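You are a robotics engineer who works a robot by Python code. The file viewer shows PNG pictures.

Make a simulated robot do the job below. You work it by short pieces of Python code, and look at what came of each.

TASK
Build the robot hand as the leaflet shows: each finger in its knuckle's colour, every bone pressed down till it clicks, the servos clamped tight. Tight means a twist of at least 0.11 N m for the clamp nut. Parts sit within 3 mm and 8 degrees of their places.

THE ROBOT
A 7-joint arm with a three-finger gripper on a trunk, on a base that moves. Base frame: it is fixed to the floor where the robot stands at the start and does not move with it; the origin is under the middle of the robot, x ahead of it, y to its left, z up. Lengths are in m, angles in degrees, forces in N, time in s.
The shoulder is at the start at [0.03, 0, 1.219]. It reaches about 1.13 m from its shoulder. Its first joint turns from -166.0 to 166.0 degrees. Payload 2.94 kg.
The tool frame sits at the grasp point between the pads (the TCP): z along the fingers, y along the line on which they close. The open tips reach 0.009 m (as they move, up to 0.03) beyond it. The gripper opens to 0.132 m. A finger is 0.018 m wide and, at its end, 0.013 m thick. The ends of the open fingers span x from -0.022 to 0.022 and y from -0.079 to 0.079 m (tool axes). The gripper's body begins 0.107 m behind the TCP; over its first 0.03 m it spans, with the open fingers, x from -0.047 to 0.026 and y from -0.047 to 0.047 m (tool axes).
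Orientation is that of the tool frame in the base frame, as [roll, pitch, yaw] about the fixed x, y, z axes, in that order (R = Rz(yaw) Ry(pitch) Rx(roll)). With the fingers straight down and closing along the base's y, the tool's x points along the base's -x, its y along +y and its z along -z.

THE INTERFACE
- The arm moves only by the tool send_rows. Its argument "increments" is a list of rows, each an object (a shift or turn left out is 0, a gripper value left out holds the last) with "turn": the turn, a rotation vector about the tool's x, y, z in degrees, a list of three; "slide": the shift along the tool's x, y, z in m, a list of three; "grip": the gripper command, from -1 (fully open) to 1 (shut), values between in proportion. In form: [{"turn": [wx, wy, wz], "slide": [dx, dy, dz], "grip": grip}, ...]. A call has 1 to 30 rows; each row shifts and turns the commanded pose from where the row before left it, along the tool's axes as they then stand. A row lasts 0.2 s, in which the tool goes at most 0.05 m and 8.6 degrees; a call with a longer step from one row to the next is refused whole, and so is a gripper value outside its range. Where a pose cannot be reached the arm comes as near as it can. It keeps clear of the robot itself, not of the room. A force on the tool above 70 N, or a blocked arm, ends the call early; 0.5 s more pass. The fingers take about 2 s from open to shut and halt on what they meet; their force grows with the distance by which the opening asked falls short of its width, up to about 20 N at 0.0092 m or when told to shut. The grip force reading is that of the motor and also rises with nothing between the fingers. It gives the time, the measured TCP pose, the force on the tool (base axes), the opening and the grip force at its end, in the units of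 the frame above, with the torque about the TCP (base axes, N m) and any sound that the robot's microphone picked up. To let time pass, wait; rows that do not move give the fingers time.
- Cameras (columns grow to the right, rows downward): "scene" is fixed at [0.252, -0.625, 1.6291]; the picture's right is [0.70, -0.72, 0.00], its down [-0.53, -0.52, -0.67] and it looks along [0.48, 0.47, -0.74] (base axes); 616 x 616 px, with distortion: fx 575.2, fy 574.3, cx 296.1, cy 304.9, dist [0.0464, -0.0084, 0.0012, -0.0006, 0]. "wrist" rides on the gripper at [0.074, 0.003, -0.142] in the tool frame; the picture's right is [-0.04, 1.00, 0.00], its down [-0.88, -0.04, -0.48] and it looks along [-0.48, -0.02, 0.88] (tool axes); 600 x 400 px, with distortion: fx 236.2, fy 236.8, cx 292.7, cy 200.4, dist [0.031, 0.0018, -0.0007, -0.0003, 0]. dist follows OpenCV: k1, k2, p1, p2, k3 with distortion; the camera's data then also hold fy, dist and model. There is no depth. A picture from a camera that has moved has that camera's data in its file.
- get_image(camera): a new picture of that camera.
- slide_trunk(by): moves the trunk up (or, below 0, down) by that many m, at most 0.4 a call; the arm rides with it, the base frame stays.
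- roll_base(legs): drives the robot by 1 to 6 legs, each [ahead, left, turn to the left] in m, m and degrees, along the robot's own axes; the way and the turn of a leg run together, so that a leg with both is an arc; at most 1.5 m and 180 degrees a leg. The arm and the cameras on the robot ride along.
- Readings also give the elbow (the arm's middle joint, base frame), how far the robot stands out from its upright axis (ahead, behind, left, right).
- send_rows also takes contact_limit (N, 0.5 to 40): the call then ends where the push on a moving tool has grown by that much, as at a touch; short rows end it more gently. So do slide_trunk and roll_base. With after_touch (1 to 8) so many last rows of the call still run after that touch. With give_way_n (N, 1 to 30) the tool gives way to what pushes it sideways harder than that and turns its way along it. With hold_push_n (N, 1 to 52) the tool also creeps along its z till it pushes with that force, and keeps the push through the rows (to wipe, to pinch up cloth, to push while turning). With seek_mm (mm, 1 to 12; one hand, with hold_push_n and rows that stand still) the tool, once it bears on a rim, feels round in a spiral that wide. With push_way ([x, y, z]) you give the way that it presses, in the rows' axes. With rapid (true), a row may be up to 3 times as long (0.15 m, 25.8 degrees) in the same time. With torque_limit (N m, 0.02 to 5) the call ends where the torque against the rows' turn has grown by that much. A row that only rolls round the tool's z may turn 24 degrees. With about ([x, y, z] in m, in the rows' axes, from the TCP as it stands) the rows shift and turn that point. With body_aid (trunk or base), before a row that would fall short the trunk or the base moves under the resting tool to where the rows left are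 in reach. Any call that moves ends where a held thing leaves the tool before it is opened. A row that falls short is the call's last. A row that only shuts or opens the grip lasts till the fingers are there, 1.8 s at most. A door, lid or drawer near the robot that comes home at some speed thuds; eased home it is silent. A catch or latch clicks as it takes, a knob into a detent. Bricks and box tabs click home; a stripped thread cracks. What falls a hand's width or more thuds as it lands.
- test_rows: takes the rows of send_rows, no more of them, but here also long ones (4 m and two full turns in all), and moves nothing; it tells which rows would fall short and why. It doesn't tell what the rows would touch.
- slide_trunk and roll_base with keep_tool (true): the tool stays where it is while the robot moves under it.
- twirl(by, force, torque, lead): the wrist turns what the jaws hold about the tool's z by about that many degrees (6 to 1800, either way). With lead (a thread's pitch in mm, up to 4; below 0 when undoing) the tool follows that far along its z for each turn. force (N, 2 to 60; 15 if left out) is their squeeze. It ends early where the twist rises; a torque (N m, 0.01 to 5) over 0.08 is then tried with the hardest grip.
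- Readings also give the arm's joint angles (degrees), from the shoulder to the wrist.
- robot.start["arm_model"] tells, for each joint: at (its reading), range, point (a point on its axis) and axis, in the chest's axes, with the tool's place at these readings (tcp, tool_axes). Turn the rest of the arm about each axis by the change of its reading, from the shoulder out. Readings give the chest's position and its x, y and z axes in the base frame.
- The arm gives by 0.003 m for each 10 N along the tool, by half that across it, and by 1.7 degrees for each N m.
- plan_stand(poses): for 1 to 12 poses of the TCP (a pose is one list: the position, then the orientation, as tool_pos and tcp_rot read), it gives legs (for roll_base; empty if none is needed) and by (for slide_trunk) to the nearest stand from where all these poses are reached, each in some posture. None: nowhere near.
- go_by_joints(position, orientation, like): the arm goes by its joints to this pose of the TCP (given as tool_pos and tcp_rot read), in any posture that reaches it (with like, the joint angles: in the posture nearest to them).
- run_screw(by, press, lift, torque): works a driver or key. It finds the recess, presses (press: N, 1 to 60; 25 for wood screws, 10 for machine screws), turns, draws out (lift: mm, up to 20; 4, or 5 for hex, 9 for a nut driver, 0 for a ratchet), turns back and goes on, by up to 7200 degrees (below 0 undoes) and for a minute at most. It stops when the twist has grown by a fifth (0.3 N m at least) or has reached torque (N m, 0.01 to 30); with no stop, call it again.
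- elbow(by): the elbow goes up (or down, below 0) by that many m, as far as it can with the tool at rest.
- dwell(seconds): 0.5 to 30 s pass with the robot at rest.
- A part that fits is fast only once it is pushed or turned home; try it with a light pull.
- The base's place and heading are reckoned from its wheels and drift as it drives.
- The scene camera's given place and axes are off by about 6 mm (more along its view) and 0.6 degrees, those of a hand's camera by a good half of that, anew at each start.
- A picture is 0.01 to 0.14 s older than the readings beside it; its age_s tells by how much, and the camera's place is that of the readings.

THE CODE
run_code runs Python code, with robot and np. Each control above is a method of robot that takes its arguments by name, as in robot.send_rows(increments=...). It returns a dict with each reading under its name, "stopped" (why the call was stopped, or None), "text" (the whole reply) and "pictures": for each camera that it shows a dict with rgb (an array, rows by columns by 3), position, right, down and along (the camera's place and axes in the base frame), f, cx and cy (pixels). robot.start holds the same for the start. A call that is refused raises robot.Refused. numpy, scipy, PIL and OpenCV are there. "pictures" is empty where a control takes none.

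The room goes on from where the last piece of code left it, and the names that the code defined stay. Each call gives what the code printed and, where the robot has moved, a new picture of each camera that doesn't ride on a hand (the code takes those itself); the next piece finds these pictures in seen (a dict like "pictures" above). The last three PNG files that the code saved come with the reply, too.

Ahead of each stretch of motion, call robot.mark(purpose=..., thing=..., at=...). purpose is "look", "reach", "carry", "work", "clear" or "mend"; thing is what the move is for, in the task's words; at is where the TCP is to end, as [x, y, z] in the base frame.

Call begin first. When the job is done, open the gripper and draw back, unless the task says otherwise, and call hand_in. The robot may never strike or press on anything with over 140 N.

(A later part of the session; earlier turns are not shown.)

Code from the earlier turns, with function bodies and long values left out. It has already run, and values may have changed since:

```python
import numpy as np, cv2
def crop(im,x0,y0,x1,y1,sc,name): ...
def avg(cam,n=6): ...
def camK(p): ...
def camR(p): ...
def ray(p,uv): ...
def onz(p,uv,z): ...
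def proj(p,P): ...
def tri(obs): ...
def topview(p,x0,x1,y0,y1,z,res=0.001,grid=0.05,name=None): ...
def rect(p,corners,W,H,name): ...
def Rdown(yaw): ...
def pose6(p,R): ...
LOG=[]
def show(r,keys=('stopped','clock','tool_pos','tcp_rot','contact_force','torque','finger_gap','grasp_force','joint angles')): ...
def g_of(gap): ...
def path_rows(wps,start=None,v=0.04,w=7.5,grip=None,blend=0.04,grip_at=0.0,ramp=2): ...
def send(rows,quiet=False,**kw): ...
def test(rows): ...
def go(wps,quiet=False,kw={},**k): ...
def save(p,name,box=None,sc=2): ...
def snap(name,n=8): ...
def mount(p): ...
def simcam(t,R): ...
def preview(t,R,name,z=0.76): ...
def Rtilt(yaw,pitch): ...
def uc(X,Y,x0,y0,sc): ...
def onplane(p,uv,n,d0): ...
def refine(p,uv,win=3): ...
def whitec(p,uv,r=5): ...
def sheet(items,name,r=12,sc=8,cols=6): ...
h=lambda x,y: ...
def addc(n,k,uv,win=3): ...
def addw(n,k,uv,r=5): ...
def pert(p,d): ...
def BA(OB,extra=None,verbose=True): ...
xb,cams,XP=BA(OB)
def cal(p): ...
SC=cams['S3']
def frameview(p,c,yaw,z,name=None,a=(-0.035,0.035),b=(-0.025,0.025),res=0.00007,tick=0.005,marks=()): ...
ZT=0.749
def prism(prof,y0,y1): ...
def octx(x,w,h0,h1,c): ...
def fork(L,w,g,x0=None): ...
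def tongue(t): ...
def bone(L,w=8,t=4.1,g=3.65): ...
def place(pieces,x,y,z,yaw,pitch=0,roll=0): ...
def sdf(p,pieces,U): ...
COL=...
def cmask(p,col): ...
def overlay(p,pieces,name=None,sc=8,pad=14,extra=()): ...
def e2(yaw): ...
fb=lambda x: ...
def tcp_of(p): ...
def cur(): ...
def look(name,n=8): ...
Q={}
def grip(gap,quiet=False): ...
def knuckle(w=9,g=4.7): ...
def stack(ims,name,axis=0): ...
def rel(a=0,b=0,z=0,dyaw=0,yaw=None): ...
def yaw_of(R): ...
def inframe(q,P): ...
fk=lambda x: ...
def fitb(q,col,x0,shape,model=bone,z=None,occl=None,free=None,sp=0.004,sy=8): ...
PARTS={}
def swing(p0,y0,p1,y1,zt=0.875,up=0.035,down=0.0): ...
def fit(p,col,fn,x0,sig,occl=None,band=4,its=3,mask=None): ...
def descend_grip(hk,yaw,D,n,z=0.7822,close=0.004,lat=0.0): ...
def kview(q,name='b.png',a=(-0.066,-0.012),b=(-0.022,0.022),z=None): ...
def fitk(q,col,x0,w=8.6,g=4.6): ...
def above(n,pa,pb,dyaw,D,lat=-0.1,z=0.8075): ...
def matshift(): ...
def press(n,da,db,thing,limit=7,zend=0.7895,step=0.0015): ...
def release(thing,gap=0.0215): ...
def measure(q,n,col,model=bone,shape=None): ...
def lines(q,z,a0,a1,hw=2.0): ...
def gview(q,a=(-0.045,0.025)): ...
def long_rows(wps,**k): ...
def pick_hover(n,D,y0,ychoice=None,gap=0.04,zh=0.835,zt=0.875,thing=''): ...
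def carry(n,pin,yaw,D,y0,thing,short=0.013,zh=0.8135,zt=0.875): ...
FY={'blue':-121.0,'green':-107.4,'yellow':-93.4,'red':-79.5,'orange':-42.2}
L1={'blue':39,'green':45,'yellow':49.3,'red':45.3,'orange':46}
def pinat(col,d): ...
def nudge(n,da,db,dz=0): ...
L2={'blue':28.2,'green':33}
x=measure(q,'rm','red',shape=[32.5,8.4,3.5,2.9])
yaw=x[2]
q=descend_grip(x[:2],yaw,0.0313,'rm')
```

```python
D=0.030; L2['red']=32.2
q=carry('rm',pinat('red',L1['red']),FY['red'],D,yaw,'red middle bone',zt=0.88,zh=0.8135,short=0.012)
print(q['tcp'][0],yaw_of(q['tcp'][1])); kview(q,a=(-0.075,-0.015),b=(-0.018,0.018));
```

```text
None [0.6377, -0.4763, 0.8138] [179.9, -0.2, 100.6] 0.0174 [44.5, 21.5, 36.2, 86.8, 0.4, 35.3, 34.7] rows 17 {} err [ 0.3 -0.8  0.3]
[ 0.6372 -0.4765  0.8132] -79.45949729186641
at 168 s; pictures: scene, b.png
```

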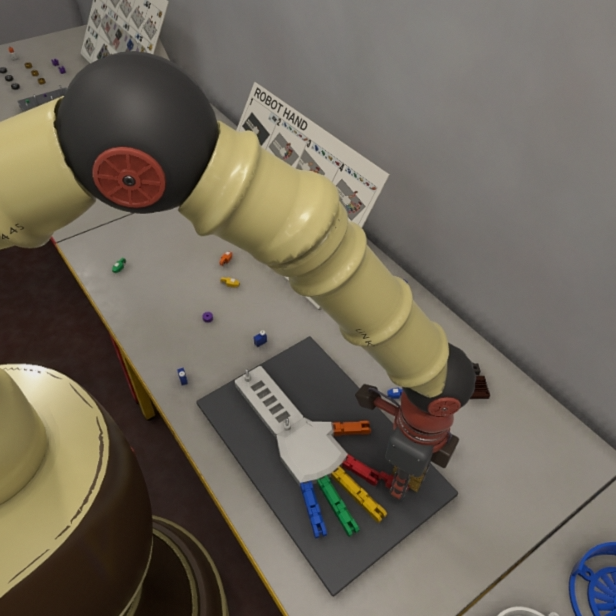

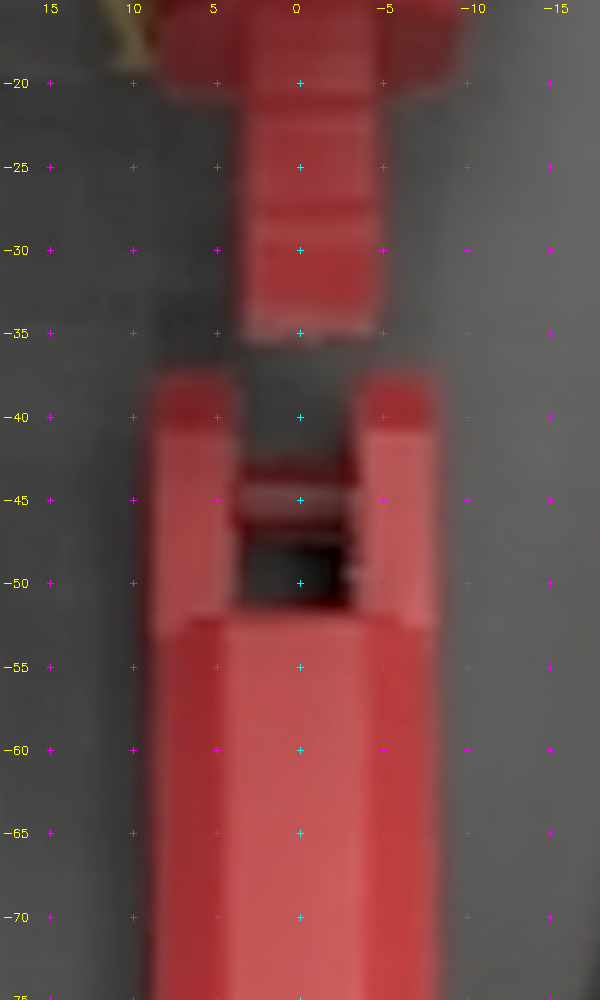

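```python
q=above('rm',-43.5,0.3,0.0,D,lat=-0.25,z=0.8085)
kview(q,a=(-0.055,-0.015),b=(-0.015,0.015));
```

```text
{'tool_pos': [0.634, -0.4634, 0.809], 'tcp_rot': [179.9, -0.1, 100.6], 'contact_force': [0.1, -0.4, -0.1]}
  | joints allow a turn about the tool's z of: [130.0, -200.0]
err [-0.6 -0.2 -0.3]
at 169 s; pictures: scene, b.png
```

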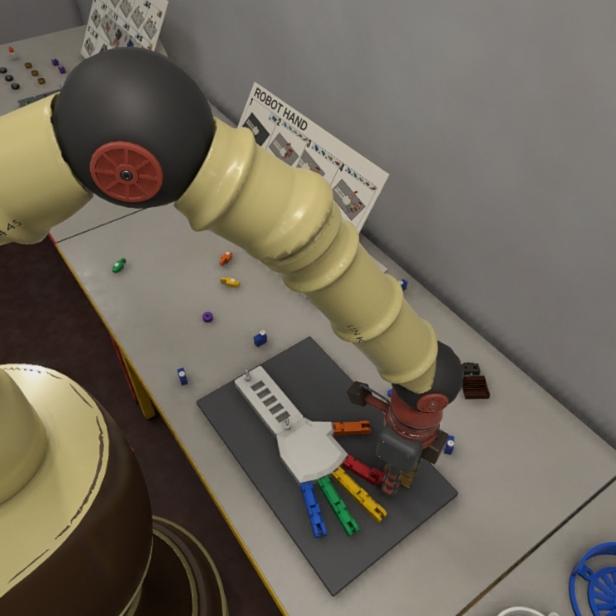

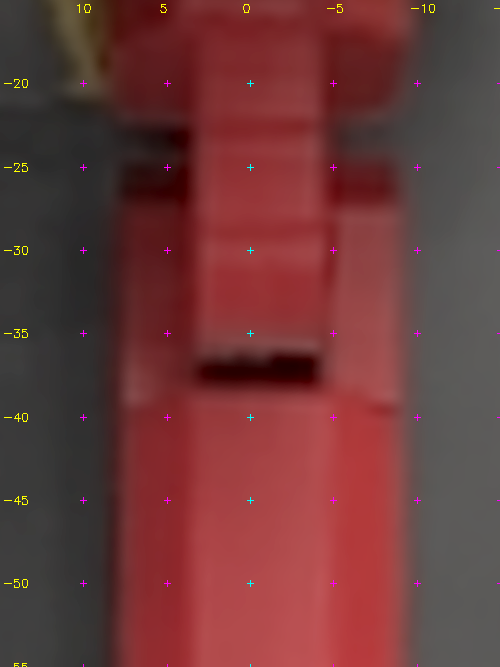

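```python
q=press('rm',0.0,-0.15,'red middle bone'); print(q['tcp'][0])
kview(q,a=(-0.05,0.01),b=(-0.02,0.02));
```

```text
stopped in row 14: [0.6353, -0.463, 0.7937] [179.8, -0.1, 100.6] [-1.1, 0.1, 0.5] [-0.05, -0.06, 0.01] 0.0174 ['heard: snap']
[ 0.636  -0.4631  0.7936]
at 173 s; pictures: scene, b.png
```

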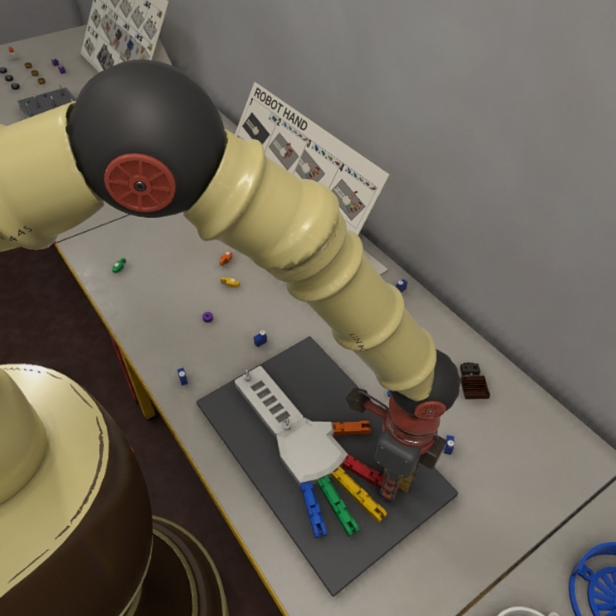

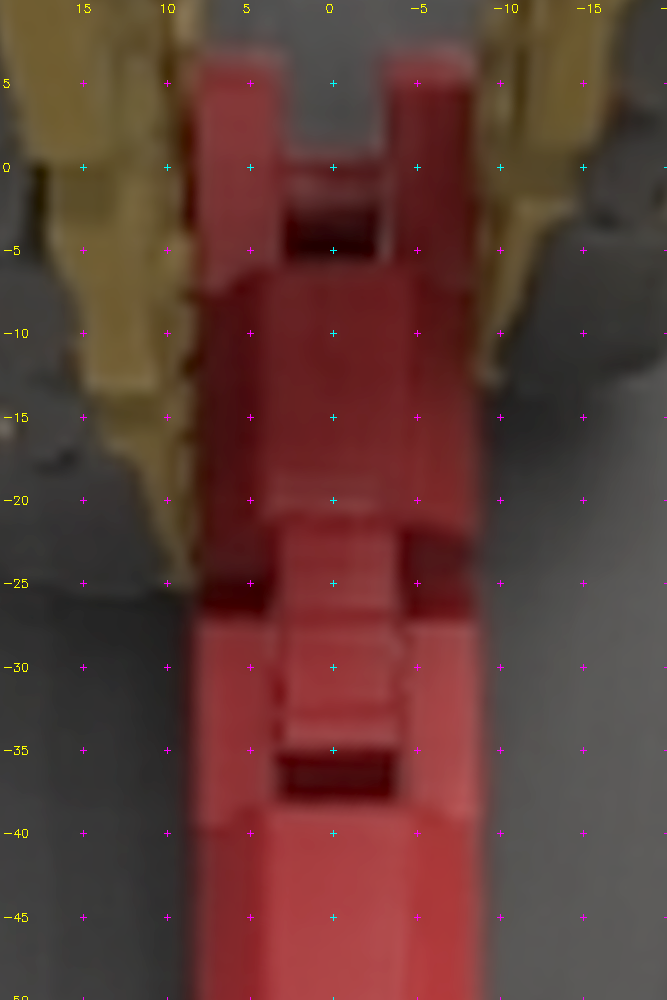

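```python
def tip(Lp,Le,w=8.3,t=2.7,we=3.5):
    return [np.array(octx(8.5,w,0,16,4)+octx(Lp,w,0,16,4)+[[Le,s*we,z] for s in (-1,1) for z in (4,11)],float)]+tongue(t)
ov=[]
T0={'bt':('blue',(0.797,-0.369,140),[Q['op_k'],Q['rp_k'],cams['palm0'],cams['W2']]),
    'gt':('green',(0.647,0.272,-155),[Q['op_h'],cams['bp_h'],Q['rp_h']]),
    'yt':('yellow',(0.757,0.071,-65),[Q['rp_h'],Q['rm_h'],Q['yp_h']]),
    'rt':('red',(0.864,-0.192,-162),[cams['palm0'],cams['bp_h']]),
    'ot':('orange',(0.79,0.112,20),[Q['rm_h'],Q['op_h'],Q['yp_h']])}
for n,(col,x0,qs) in T0.items():
    x,rms,_,ps=fitb(SC,col,x0,[22,31],model=tip,free=[2,2],sp=0.008,sy=15); print(n,'scene',x,round(rms,3)); PARTS[n]=x
    row=[overlay(SC,ps,sc=5,pad=6)]
    for qq in qs:
        uv=proj(qq,np.r_[x[:2],ZT])
        if not(15<uv[0]<585 and 15<uv[1]<325): continue
        xx,rms,_,ps=fitb(qq,col,x[:3],[22,31],model=tip,free=[2,2]); print('   ',xx,round(rms,3),uv)
        row.append(overlay(qq,ps,sc=4,pad=6))
    H=max(i.shape[0] for i in row); ov.append(np.hstack([np.pad(i,((0,H-i.shape[0]),(0,0),(0,0))) for i in row]))
stack(ov,'a.png')
```

```text
bt scene [  0.7942  -0.3666 141.8264   8.5002  25.5101] 0.207
    [  0.79    -0.3576 153.9586   9.5606  17.9855] 0.156 [361.2518 233.6255]
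    [  0.796   -0.3674 138.4348  19.5383  28.8126] 0.188 [503.8779 111.0446]
    [  0.7949  -0.368  139.6245  18.9671  27.0126] 0.219 [322.4162 276.2694]
    [  0.7959  -0.3672 144.2197  15.8086  27.5017] 0.222 [371.8453 291.7879]
gt scene [   0.64      0.267  -155.6367    8.5003   26.1388] 0.222
    [   0.6428    0.2675 -165.8285   18.1927   30.4083] 0.179 [212.6553 131.6171]
    [   0.642     0.2665 -166.7942   14.3424   27.3072] 0.178 [158.9598  40.6873]
    [   0.6414    0.2695 -150.623    11.3302   29.6652] 0.247 [ 63.2755 251.9192]
yt scene [  0.7575   0.0691 -67.6572  23.2021  33.3182] 0.161
    [  0.7554   0.0706 -63.2771  24.6044  34.0466] 0.153 [116.1075  69.4183]
    [  0.7559   0.0693 -63.0713  20.4617  26.4197] 0.183 [426.446  228.7025]
    [  0.7564   0.068  -61.6373  22.7772  27.6589] 0.172 [204.6211 223.2334]
rt scene [   0.8604   -0.1912 -164.4623   20.889    29.8009] 0.185
    [   0.862    -0.1911 -165.3759   21.9026   32.4655] 0.147 [444.2471 288.8869]
ot scene [ 0.7912  0.1138 11.5769 19.8924 31.3619] 0.131
    [ 0.7905  0.1126 27.245  17.8311 33.4227] 0.236 [473.4517 196.1063]
    [ 0.7918  0.1116 31.3897 17.6651 34.4499] 0.202 [ 96.0835 249.5255]
    [ 0.7911  0.1117 24.1724 19.8565 34.8212] 0.303 [252.8164 233.8523]
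at 173 s; pictures: a.png
```

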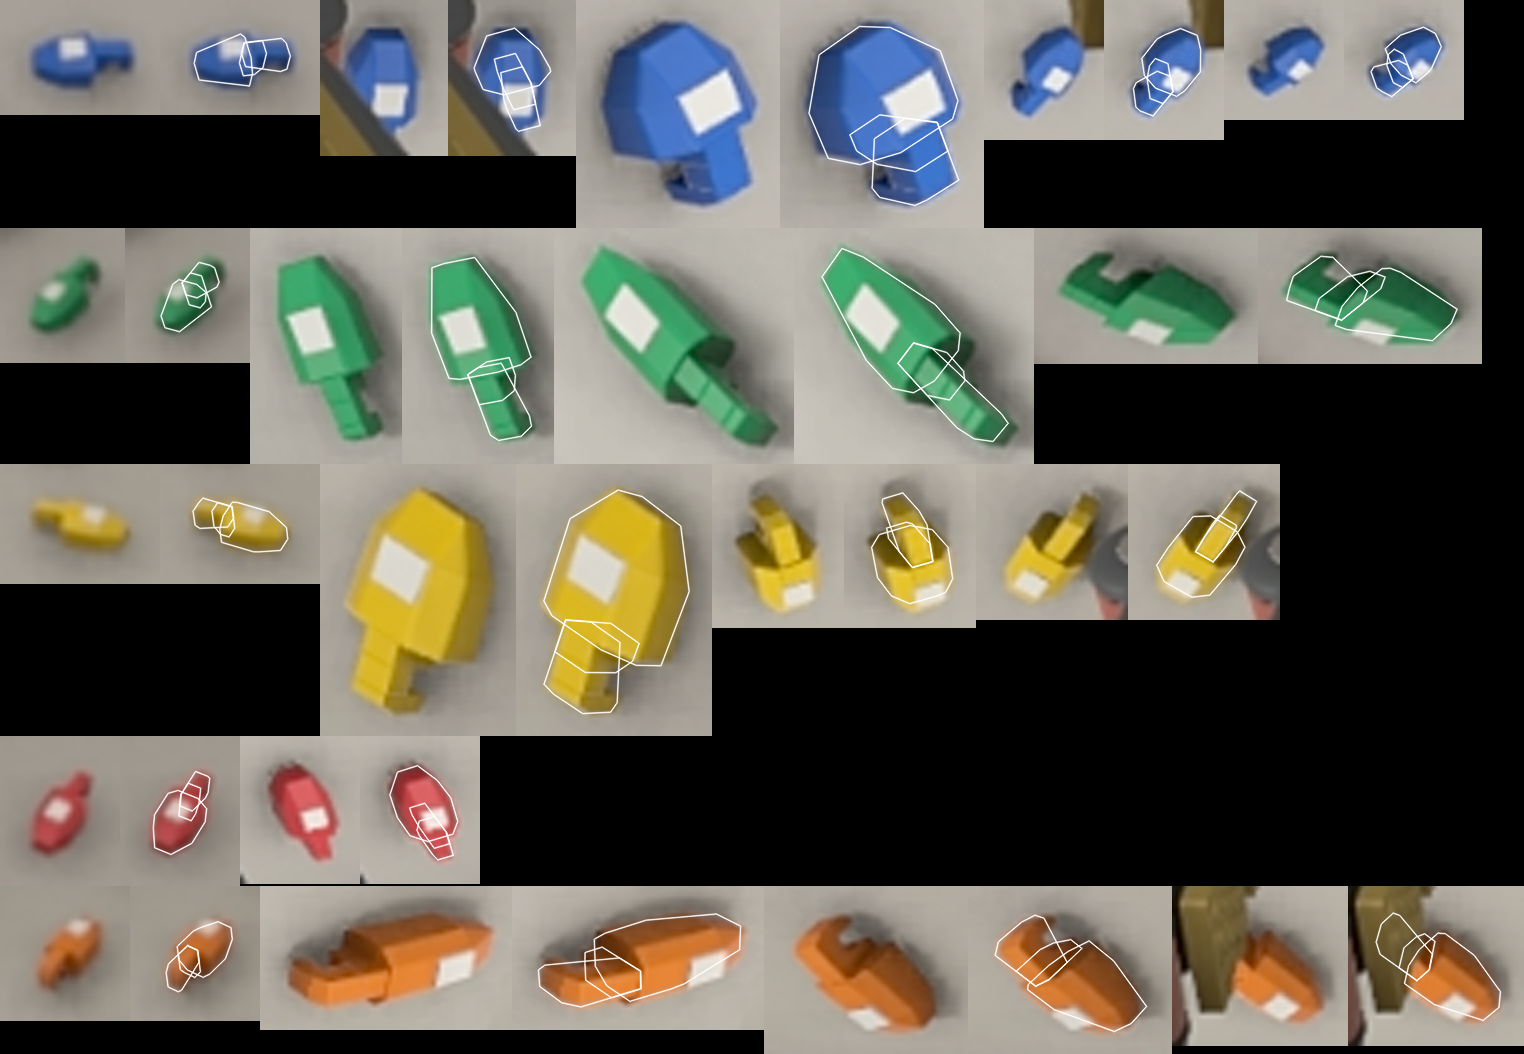

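```python
PARTS['bt']=np.array([0.796,-0.3674,139,19.5,28.5]); PARTS['gt']=np.array([0.6428,0.2675,-165,22,31]); PARTS['yt']=np.array([0.7556,0.0703,-63,24,34])
PARTS['rt']=np.array([0.862,-0.1911,-165,22,32]); PARTS['ot']=np.array([0.790,0.1122,22,25,36])
release('red middle bone',0.022)
q=pick_hover('bt',0.026,-79.4,thing='blue fingertip',zt=0.86,gap=0.036,zh=0.825)
def mtip(q,n,col):
    c=np.array(COL[col]); a=q['rgb'].astype(float); M=cmask(q,col)
    from scipy import ndimage as ni
    M=np.maximum(M,ni.binary_erosion(ni.binary_fill_holes(M>0.5),iterations=1).astype(float))
    x0=PARTS[n]; x,rms,_=fit(q,col,lambda x: place(tip(*x0[3:]),x[0],x[1],ZT,x[2]),x0[:3],[0.004,0.004,8],mask=M)
    x,rms,_=fit(q,col,lambda x: place(tip(*x[3:]),x[0],x[1],ZT,x[2]),list(x)+list(x0[3:]),[0.002,0.002,3,1,2],mask=M,its=1,band=3)
    x[:2]-=e2(x[2])*0.0007; print(x,round(rms,3),inframe(q,x),yaw_of(q['tcp'][1]))
    frameview(q,x,x[2],ZT+0.016,'b.png',a=(-0.012,0.04),b=(-0.016,0.016),res=0.00006); return x
x=mtip(q,'bt','blue'); save(q,'a.png')
```

```text
released 0.0213 [0.1, -0.7, -0.1] [0.6341, -0.4623, 0.7936]
None [0.7772, -0.3516, 0.8261] [-179.6, 0.0, -41.0] [26.7, 25.6, 33.4, 80.8, 0.5, 39.8, -166.1] rows 30 {} err [ 0.8 -1.3  1.1]
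[  0.7939  -0.3669 134.8072  15.8724  25.551 ] 0.113 [-22.4476   0.1877] 138.9687229926393
at 180 s; pictures: scene, b.png, a.png
```

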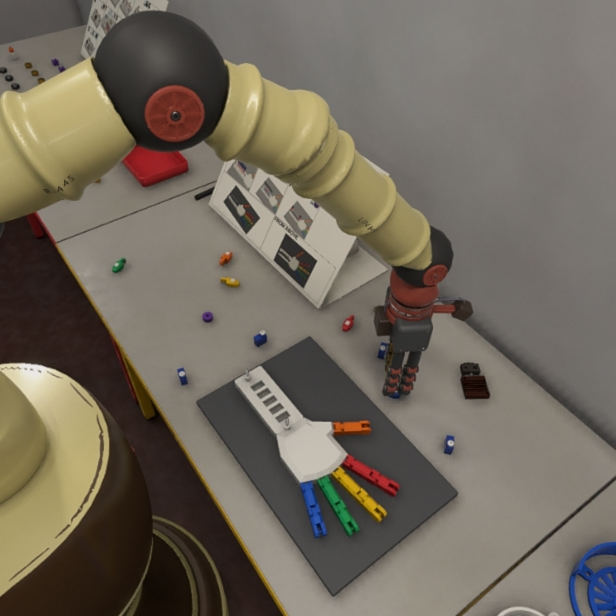

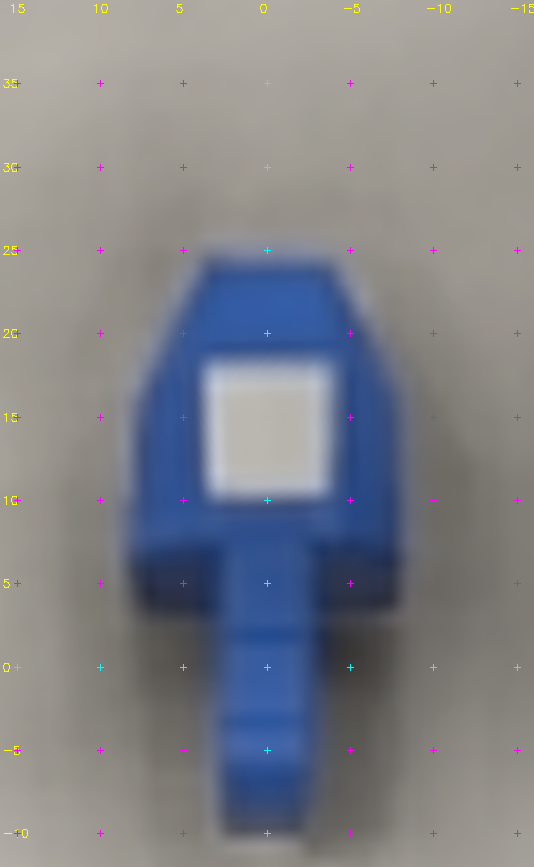

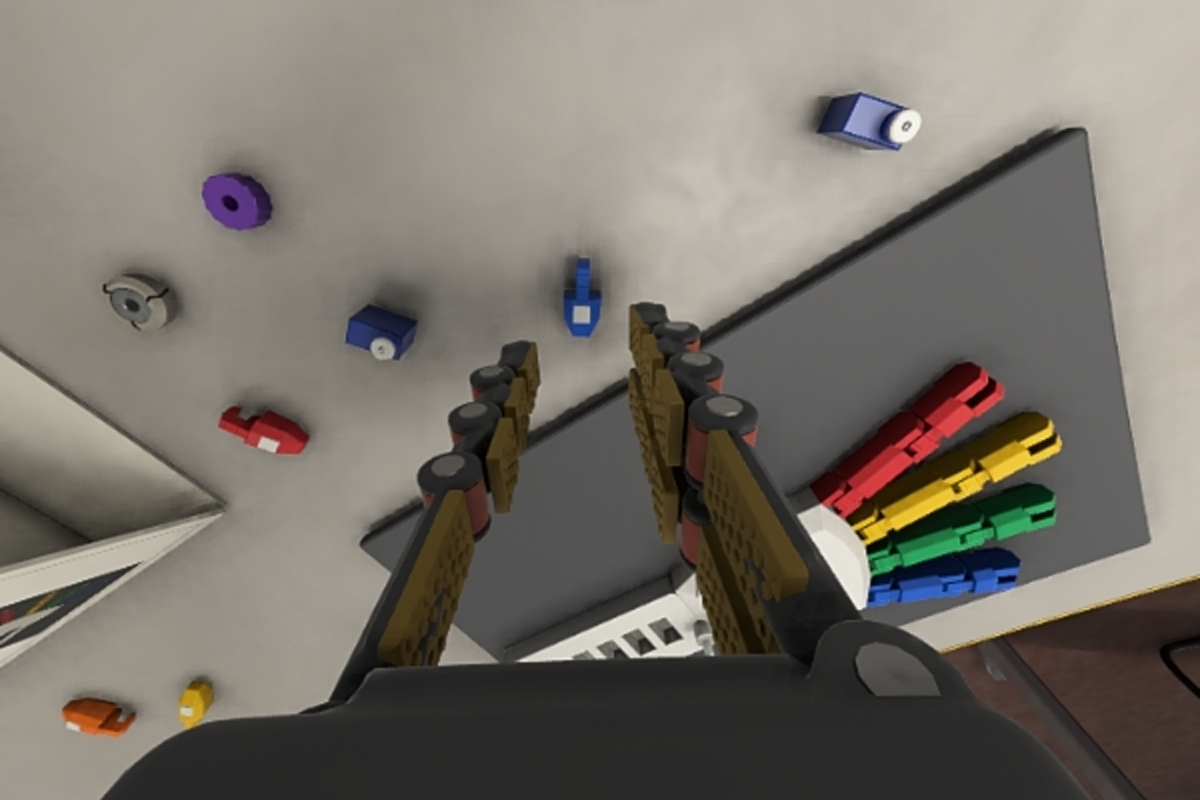

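```python
qh=look('bt_h',30)
def widths(q,c,yaw,z,As,ch=0):
    B=np.arange(-12,12,0.05)
    for a in As:
        P=np.array([[np.r_[np.array(c[:2])+(e2(yaw)*(a+da)+e2(yaw+90)*b)/1000,z] for b in B] for da in (-0.5,0,0.5)])
        uv=proj(q,P).astype(np.float32); g=cv2.remap(cv2.cvtColor(q['rgb'],cv2.COLOR_RGB2GRAY).astype(np.float32),uv[...,0],uv[...,1],cv2.INTER_CUBIC).mean(0)
        d=np.gradient(cv2.GaussianBlur(g[None],(0,0),4)[0]); l=np.argmin(np.where(B<-1.5,d,0)*((B<-4.6)|(a<2))); r=np.argmax(np.where(B>1.5,d,0)*((B>4.6)|(a<2)))
        print(a,round(B[l],2),round(B[r],2),'w',round(B[r]-B[l],2),'c',round((B[r]+B[l])/2,2))
widths(qh,x,x[2],ZT+0.012,[-8,-5,-2,1,8,10,12,14,16,18,20,22])
save(qh,'a.png',(272,120,310,175),20)
save(Q['rm_h'],'b.png',(455,170,530,220),14)
save(Q['rp_k'],'c.png',(470,60,560,140),10)
```

```text
-8 -2.35 2.85 w 5.2 c 0.25
-5 -8.05 2.95 w 11.0 c -2.55
-2 -8.0 3.05 w 11.05 c -2.47
1 -7.8 8.05 w 15.85 c 0.13
8 -8.25 8.6 w 16.85 c 0.18
10 -8.2 8.45 w 16.65 c 0.13
12 -8.2 8.1 w 16.3 c -0.05
14 -8.15 8.15 w 16.3 c 0.0
16 -8.1 8.1 w 16.2 c 0.0
18 -7.8 7.6 w 15.4 c -0.1
20 -6.8 6.75 w 13.55 c -0.02
22 -5.85 5.85 w 11.7 c 0.0
at 180 s; pictures: a.png, b.png, c.png
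```

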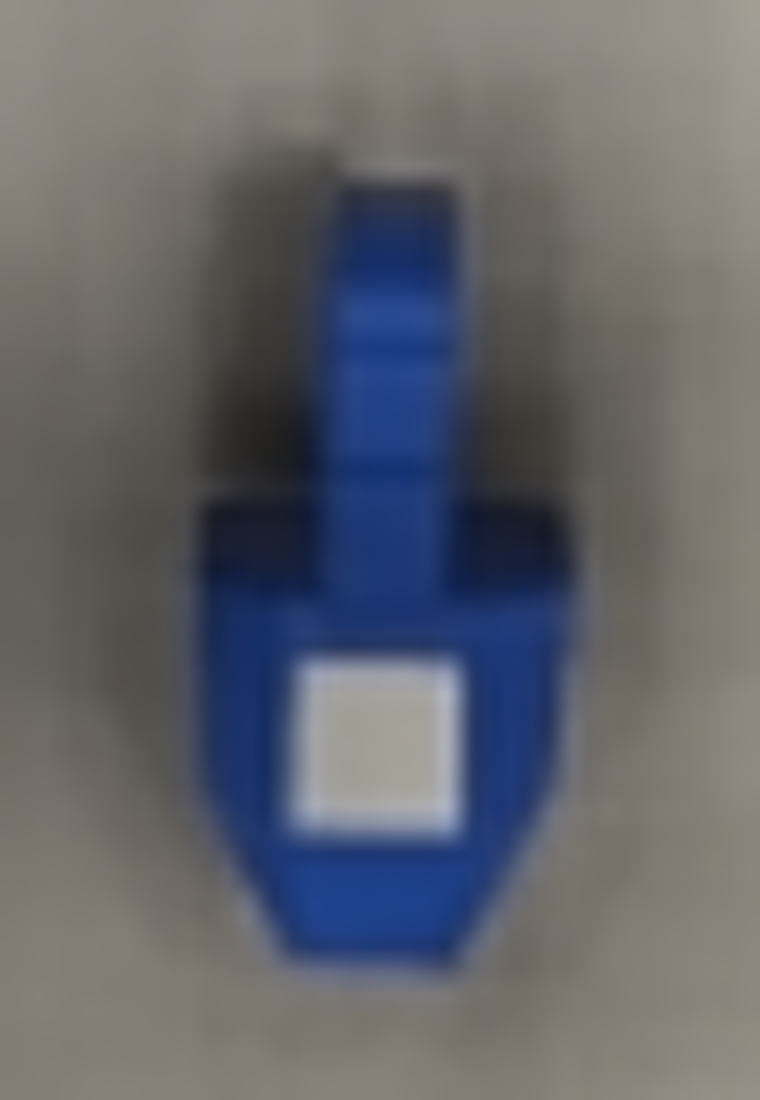

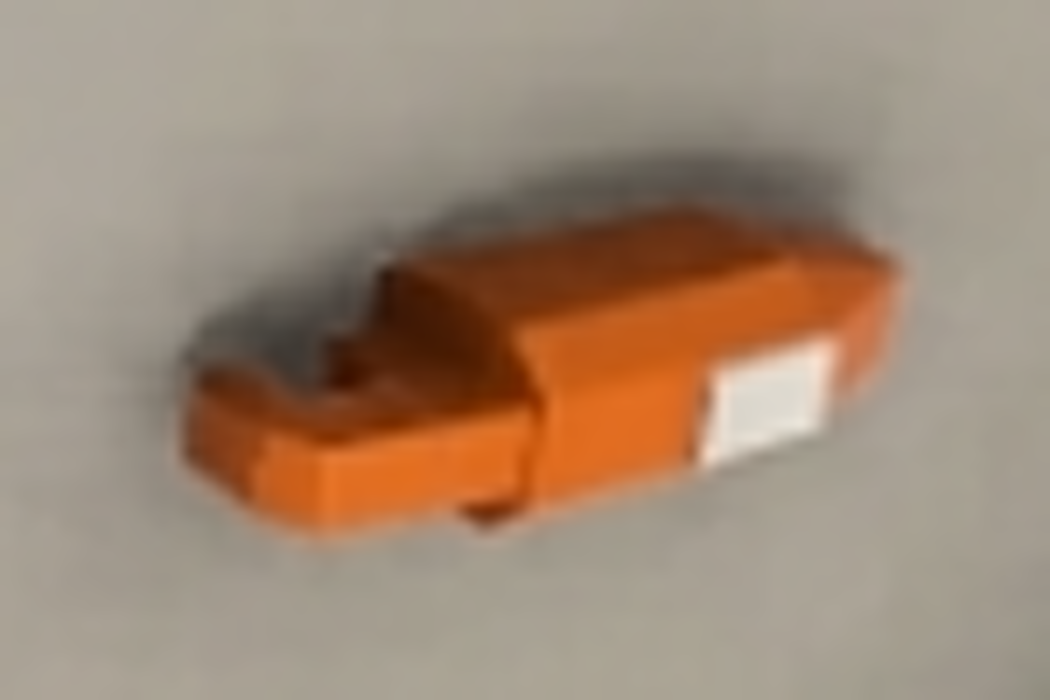

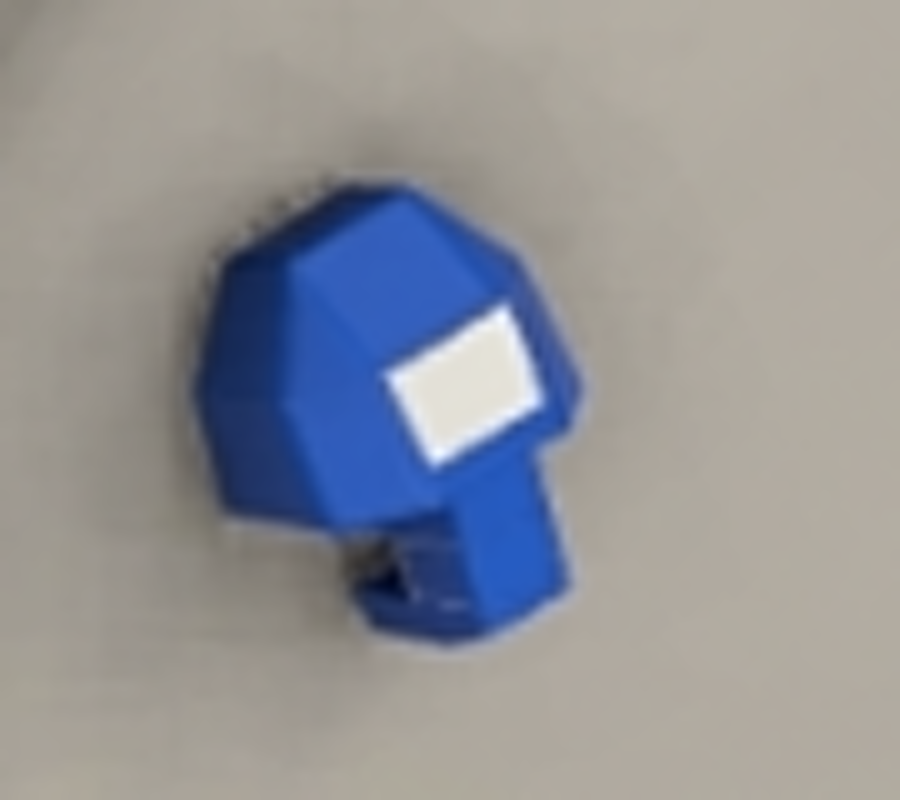

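```python
yaw=x[2]; hk=x[:2]-e2(yaw)*0.0008
def descend(hk,yaw,D,n,z=0.7818,lat=0.0):
    g=np.array(hk[:2])+e2(yaw)*D+e2(yaw+90)*lat; tgt=(np.r_[g,z],Rdown(yaw))
    r=send(path_rows([(tgt[0]+[0,0,0.02],tgt[1]),tgt],v=0.025,blend=0.015),True); print(r['stopped'],r['tool_pos'],r['tcp_rot'],r['contact_force'])
    q=look(n+'_g'); print(np.round((q['tcp'][0]-tgt[0])*1000,1)); return q
q=descend(hk,yaw,0.0236,'bt')
def tview(q,a=(-0.038,0.008),b=(-0.022,0.022)):
    t,R=q['tcp']; frameview(q,t,yaw_of(R),ZT+0.016,'b.png',a=a,b=b,res=0.00006); lines(q,ZT+0.016,a[0]*1000,a[0]*1000+26,1.5)
tview(q)
```

```text
None [0.7777, -0.3499, 0.7826] [179.9, 0.1, -45.1] [0.0, 0.1, 0.5]
[-0.1 -0.2  0.5]
lines [(np.float64(-32.8), np.float64(37.4)), (np.float64(-26.1), np.float64(21.0)), (np.float64(-20.4), np.float64(13.5)), (np.float64(-16.7), np.float64(2.9)), (np.float64(-15.2), np.float64(71.6)), (np.float64(-13.1), np.float64(9.5))]
at 181 s; pictures: scene, b.png
```

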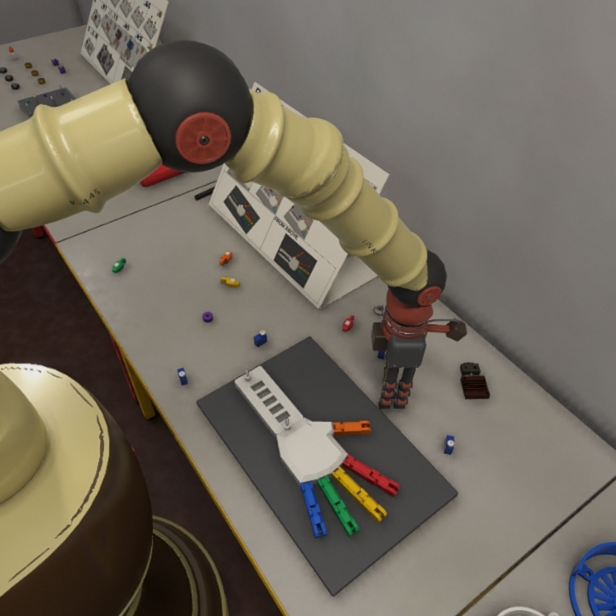

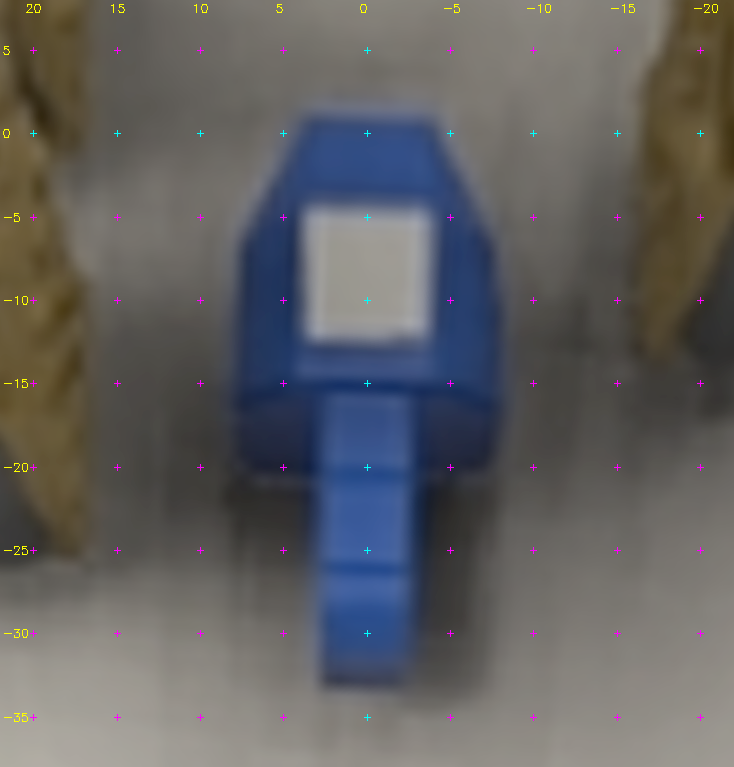

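```python
grip(0.004); q=look('bt_c'); tview(q); t,R=q['tcp']
widths(q,t,yaw_of(R),ZT+0.015,[-31,-29,-27,-25,-23])
```

```text
{'stopped': None, 'clock': 182.0, 'tool_pos': [0.7767, -0.3494, 0.7812], 'tcp_rot': [179.9, 0.2, -45.1], 'contact_force': [0.1, 0.6, 0.7], 'torque': [-0.02, 0.02, 0.01], 'finger_gap': 0.0165, 'grasp_force': 20.5, 'joint angles': [26.4, 29.4, 34.7, 79.1, -0.1, 36.7, -161.2]}
  | mean force: [-0.11, 0.08, 0.34] | joints allow a turn about the tool's z of: [330.0, -10.0]
lines [(np.float64(-35.7), np.float64(4.4)), (np.float64(-33.6), np.float64(35.4)), (np.float64(-27.0), np.float64(15.9)), (np.float64(-21.3), np.float64(6.4)), (np.float64(-16.1), np.float64(52.6)), (np.float64(-14.1), np.float64(5.5))]
-31 -8.65 2.1 w 10.75 c -3.27
-29 -7.35 1.95 w 9.3 c -2.7
-27 -7.45 1.7 w 9.15 c -2.87
-25 -7.5 7.5 w 15.0 c 0.0
-23 -8.4 7.75 w 16.15 c -0.32
at 182 s; pictures: scene, b.png
```

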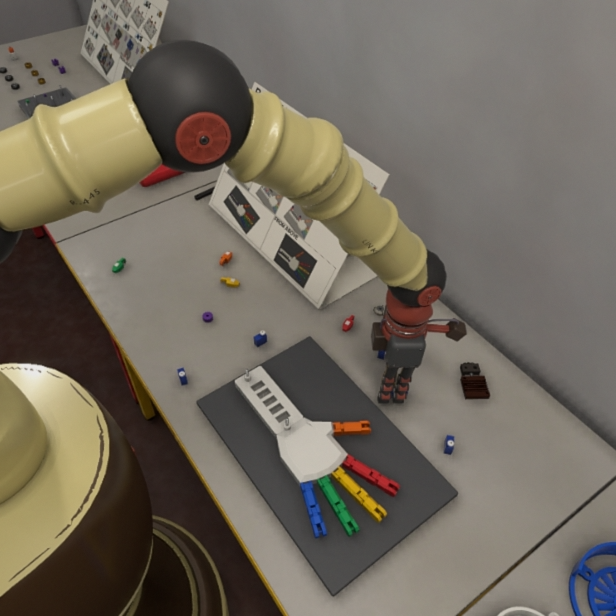

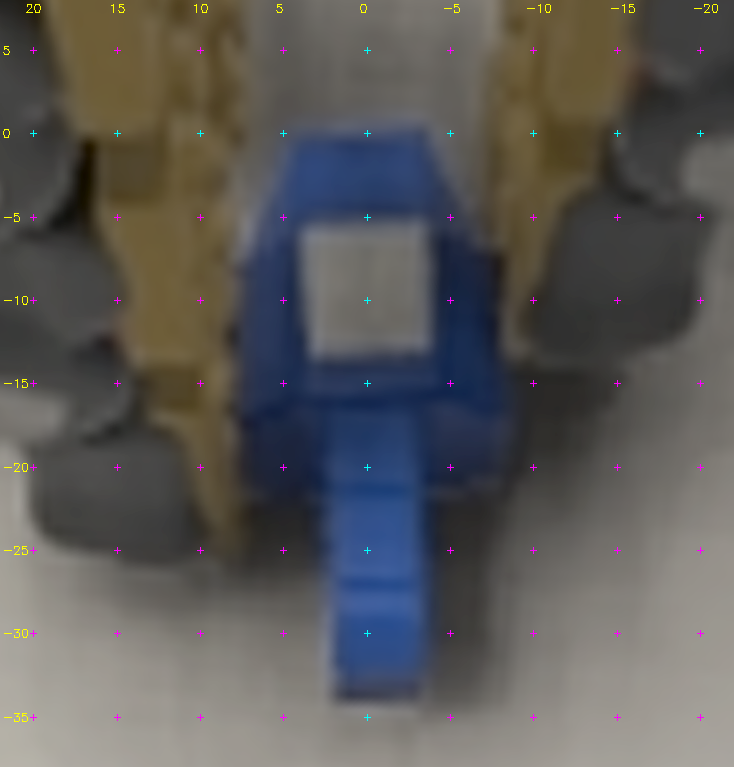

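```python
D=0.0237
q=carry('bt',pinat('blue',L1['blue']+L2['blue']),FY['blue']-1.6,D,yaw,'blue fingertip',zt=0.865,zh=0.8135,short=0.013)
print(q['tcp'][0],yaw_of(q['tcp'][1])); kview(q,a=(-0.07,0.0),b=(-0.018,0.018));
```

```text
None [0.4897, -0.4576, 0.8124] [180.0, 0.2, 57.2] 0.0165 [55.5, 8.9, 42.2, 102.1, -0.3, 26.5, 67.6] rows 30 {'rapid': True} err [ 0.8  1.  -1.1]
[ 0.49   -0.4577  0.8123] -122.76925849586371
at 189 s; pictures: scene, b.png
```

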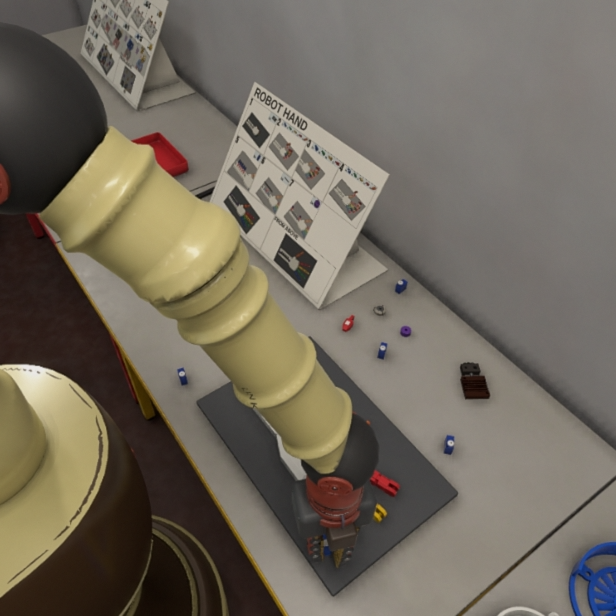

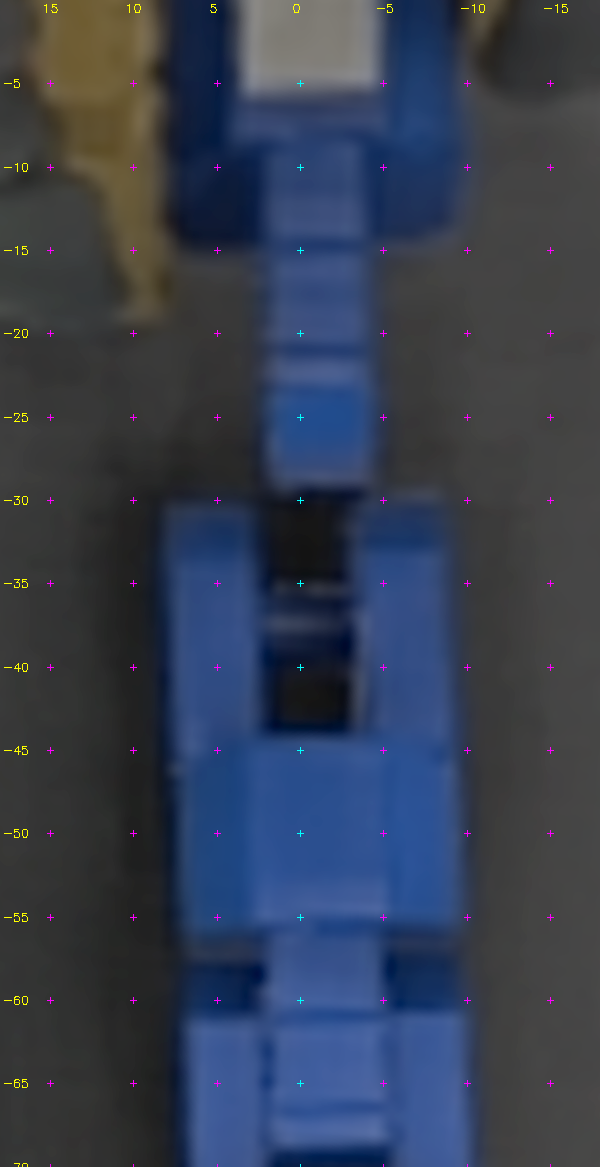

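```python
q=above('bt',-35.9,-0.55,0.3,D,lat=-0.75,z=0.8085)
kview(q,a=(-0.05,-0.005),b=(-0.015,0.015));
```

```text
{'tool_pos': [0.4962, -0.4475, 0.8075], 'tcp_rot': [-180.0, -0.3, 57.3], 'contact_force': [0.2, 0.9, -0.4]}
  | joints allow a turn about the tool's z of: [100.0, -240.0]
err [-0.4  0.4 -0.7]
at 190 s; pictures: scene, b.png
```

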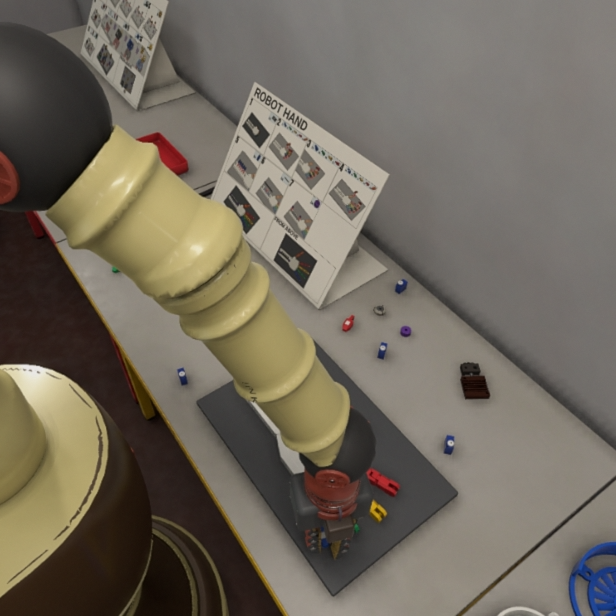

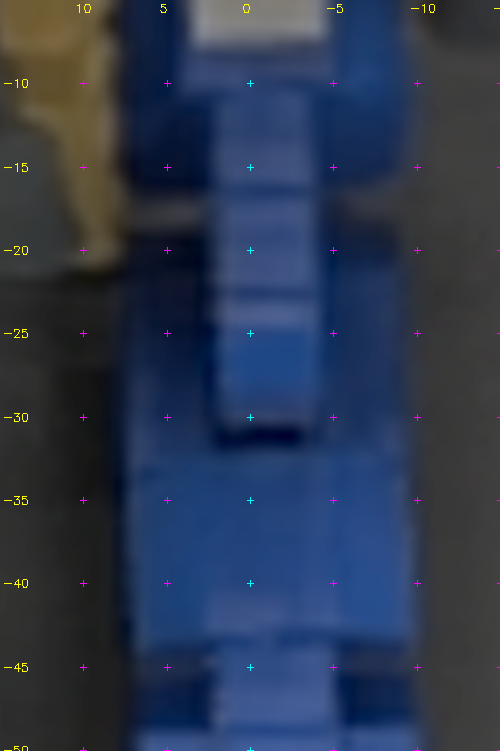

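```python
q=press('bt',0.1,0.25,'blue fingertip'); print(q['tcp'][0])
kview(q,a=(-0.045,0.005),b=(-0.02,0.02));
```

```text
stopped in row 7:  [0.4958, -0.4477, 0.8042] [-180.0, -0.3, 57.3] [0.1, -0.6, -0.6] [0.0, 0.01, -0.01] 0.0165 []
[ 0.4962 -0.4479  0.8039]
at 192 s; pictures: scene, b.png
```

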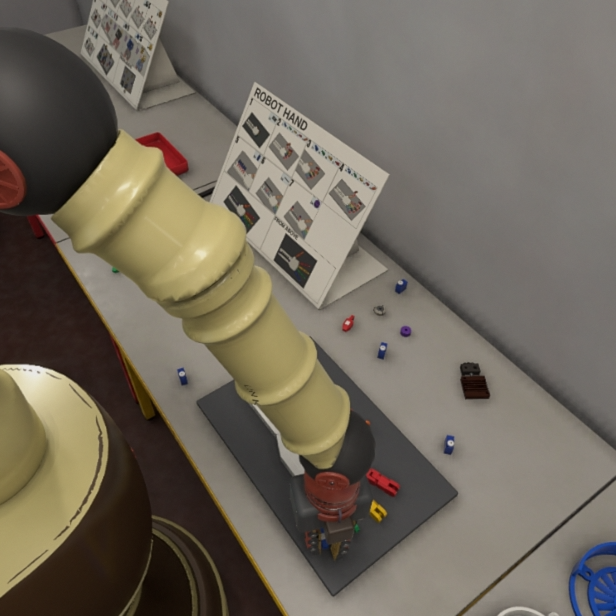

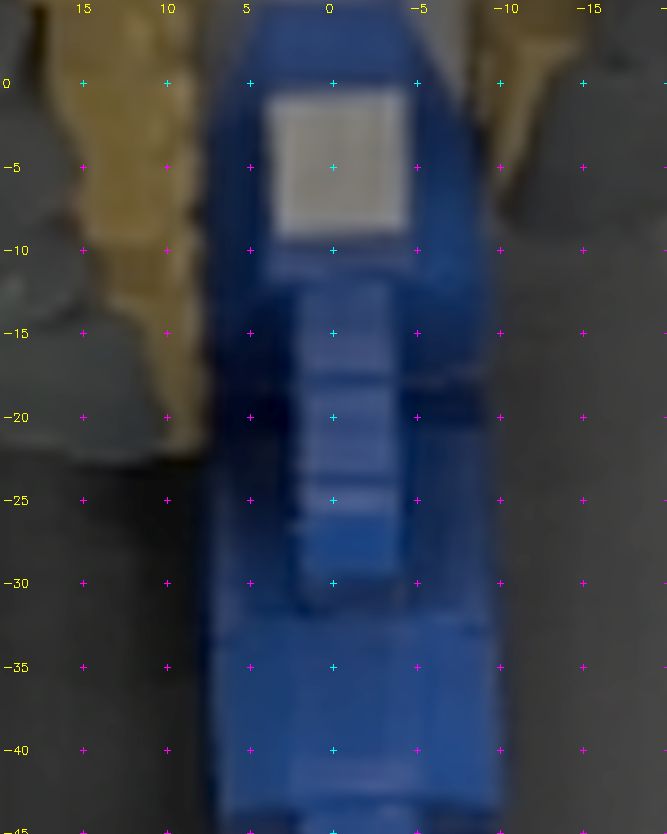

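```python
print(LOG[-1])
q2=look('bt_p',30)
def enh(p,box,sc,g=0.55):
    x0,y0,x1,y1=box; im=cv2.resize(p['rgb'][y0:y1,x0:x1],None,fx=sc,fy=sc,interpolation=cv2.INTER_CUBIC); return np.clip(300*(im/255.)**g,0,255).astype(np.uint8)
box=(270,120,312,185)
stack([enh(Q['bt_c'],box,12),enh(Q['bt_a'],box,12),enh(q2,box,12)],'a.png',1)
print(Q['bt_c']['tcp'][0],Q['bt_a']['tcp'][0],q2['tcp'][0])
```

```text
clock: 191.6
tool_pos: [0.4958, -0.4477, 0.8042]
tcp_rot: [-180.0, -0.3, 57.3]
contact_force: [0.1, -0.6, -0.6]
torque: [0.0, 0.01, -0.01]
finger_gap: 0.0165
grasp_force: 19.5
joint angles: [54.3, 9.5, 42.8, 102.2, 0.7, 25.5, 67.8]
elbow: [0.3669, -0.2711, 1.426]
joints allow a turn about the tool's z of: [100.0, -240.0]
trunk travel left (down, up): [-0.168, 0.372]
robot x, y, heading: [0.196, -0.0776, -0.0]
stands out: [0.363, 0.294, 0.271, 0.437]
chest position: [0.2016, -0.0793, 1.1038]
chest axes: [[1.0, 0.0009, -0.0027], [-0.0009, 1.0, 0.002], [0.0027, -0.002, 1.0]]
stopped in row 7: the force on the tool changed by as much as was asked; the commanded pose now lies on the row's line, as far along as the tool got
[ 0.777  -0.3503  0.7816] [ 0.4965 -0.4472  0.8078] [ 0.4962 -0.4479  0.8039]
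at 192 s; pictures: a.png
```

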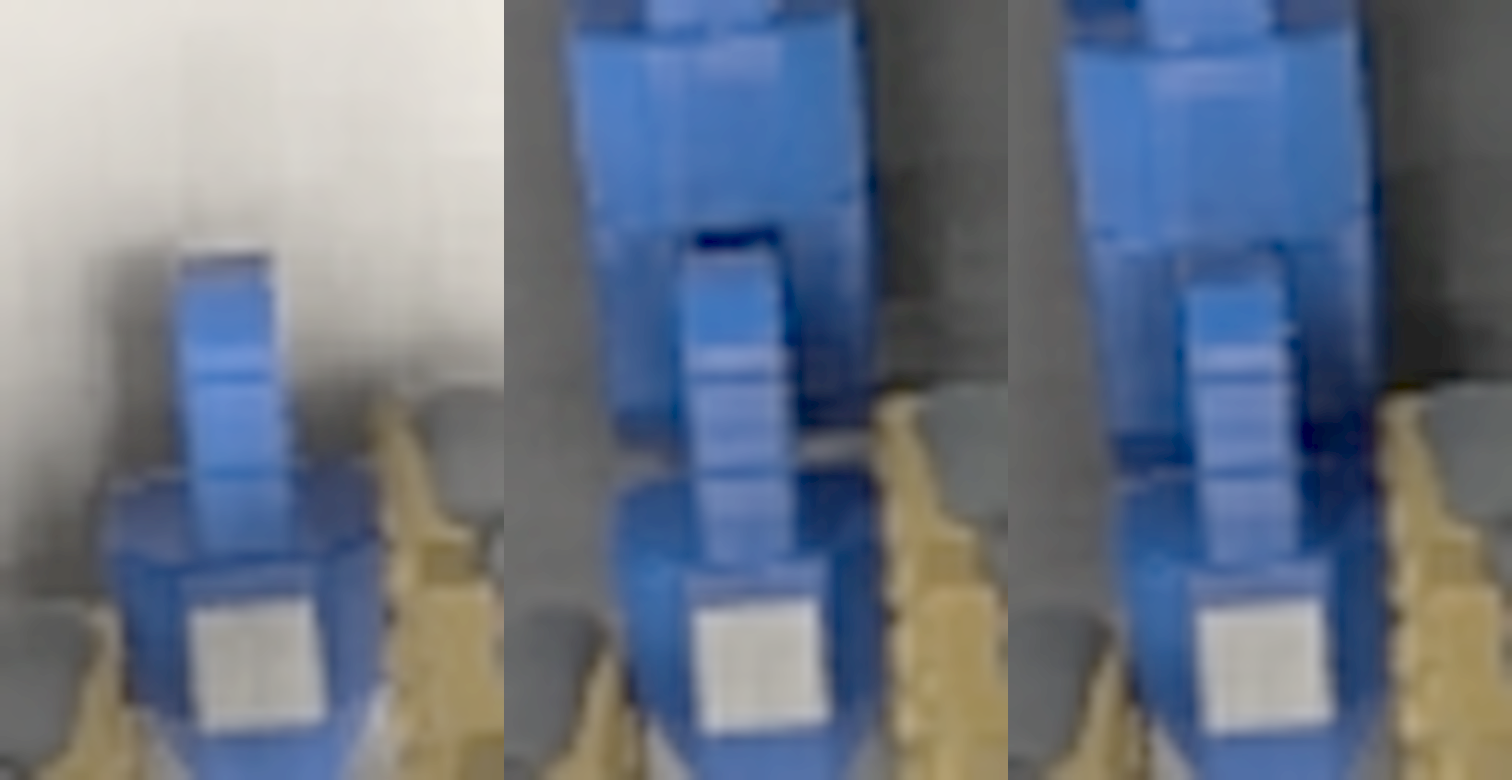

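```python
r=send([{'slide':[0,0.0005,-0.0002]},{},{},{}])
q=look('bt_s',16)
stack([enh(q2,box,12),enh(q,box,12)],'a.png',1)
```

```text
{'stopped': None, 'clock': 192.4, 'tool_pos': [0.4956, -0.4477, 0.8045], 'tcp_rot': [179.9, -0.3, 57.3], 'contact_force': [-0.2, 0.0, -0.1], 'torque': [-0.01, -0.04, 0.04], 'finger_gap': 0.0165, 'grasp_force': 19.7, 'joint angles': [54.4, 9.4, 42.8, 102.2, 0.8, 25.5, 67.7]}
  | mean force: [0.11, 0.06, 0.55] | joints allow a turn about the tool's z of: [100.0, -240.0]
at 192 s; pictures: scene, a.png
```

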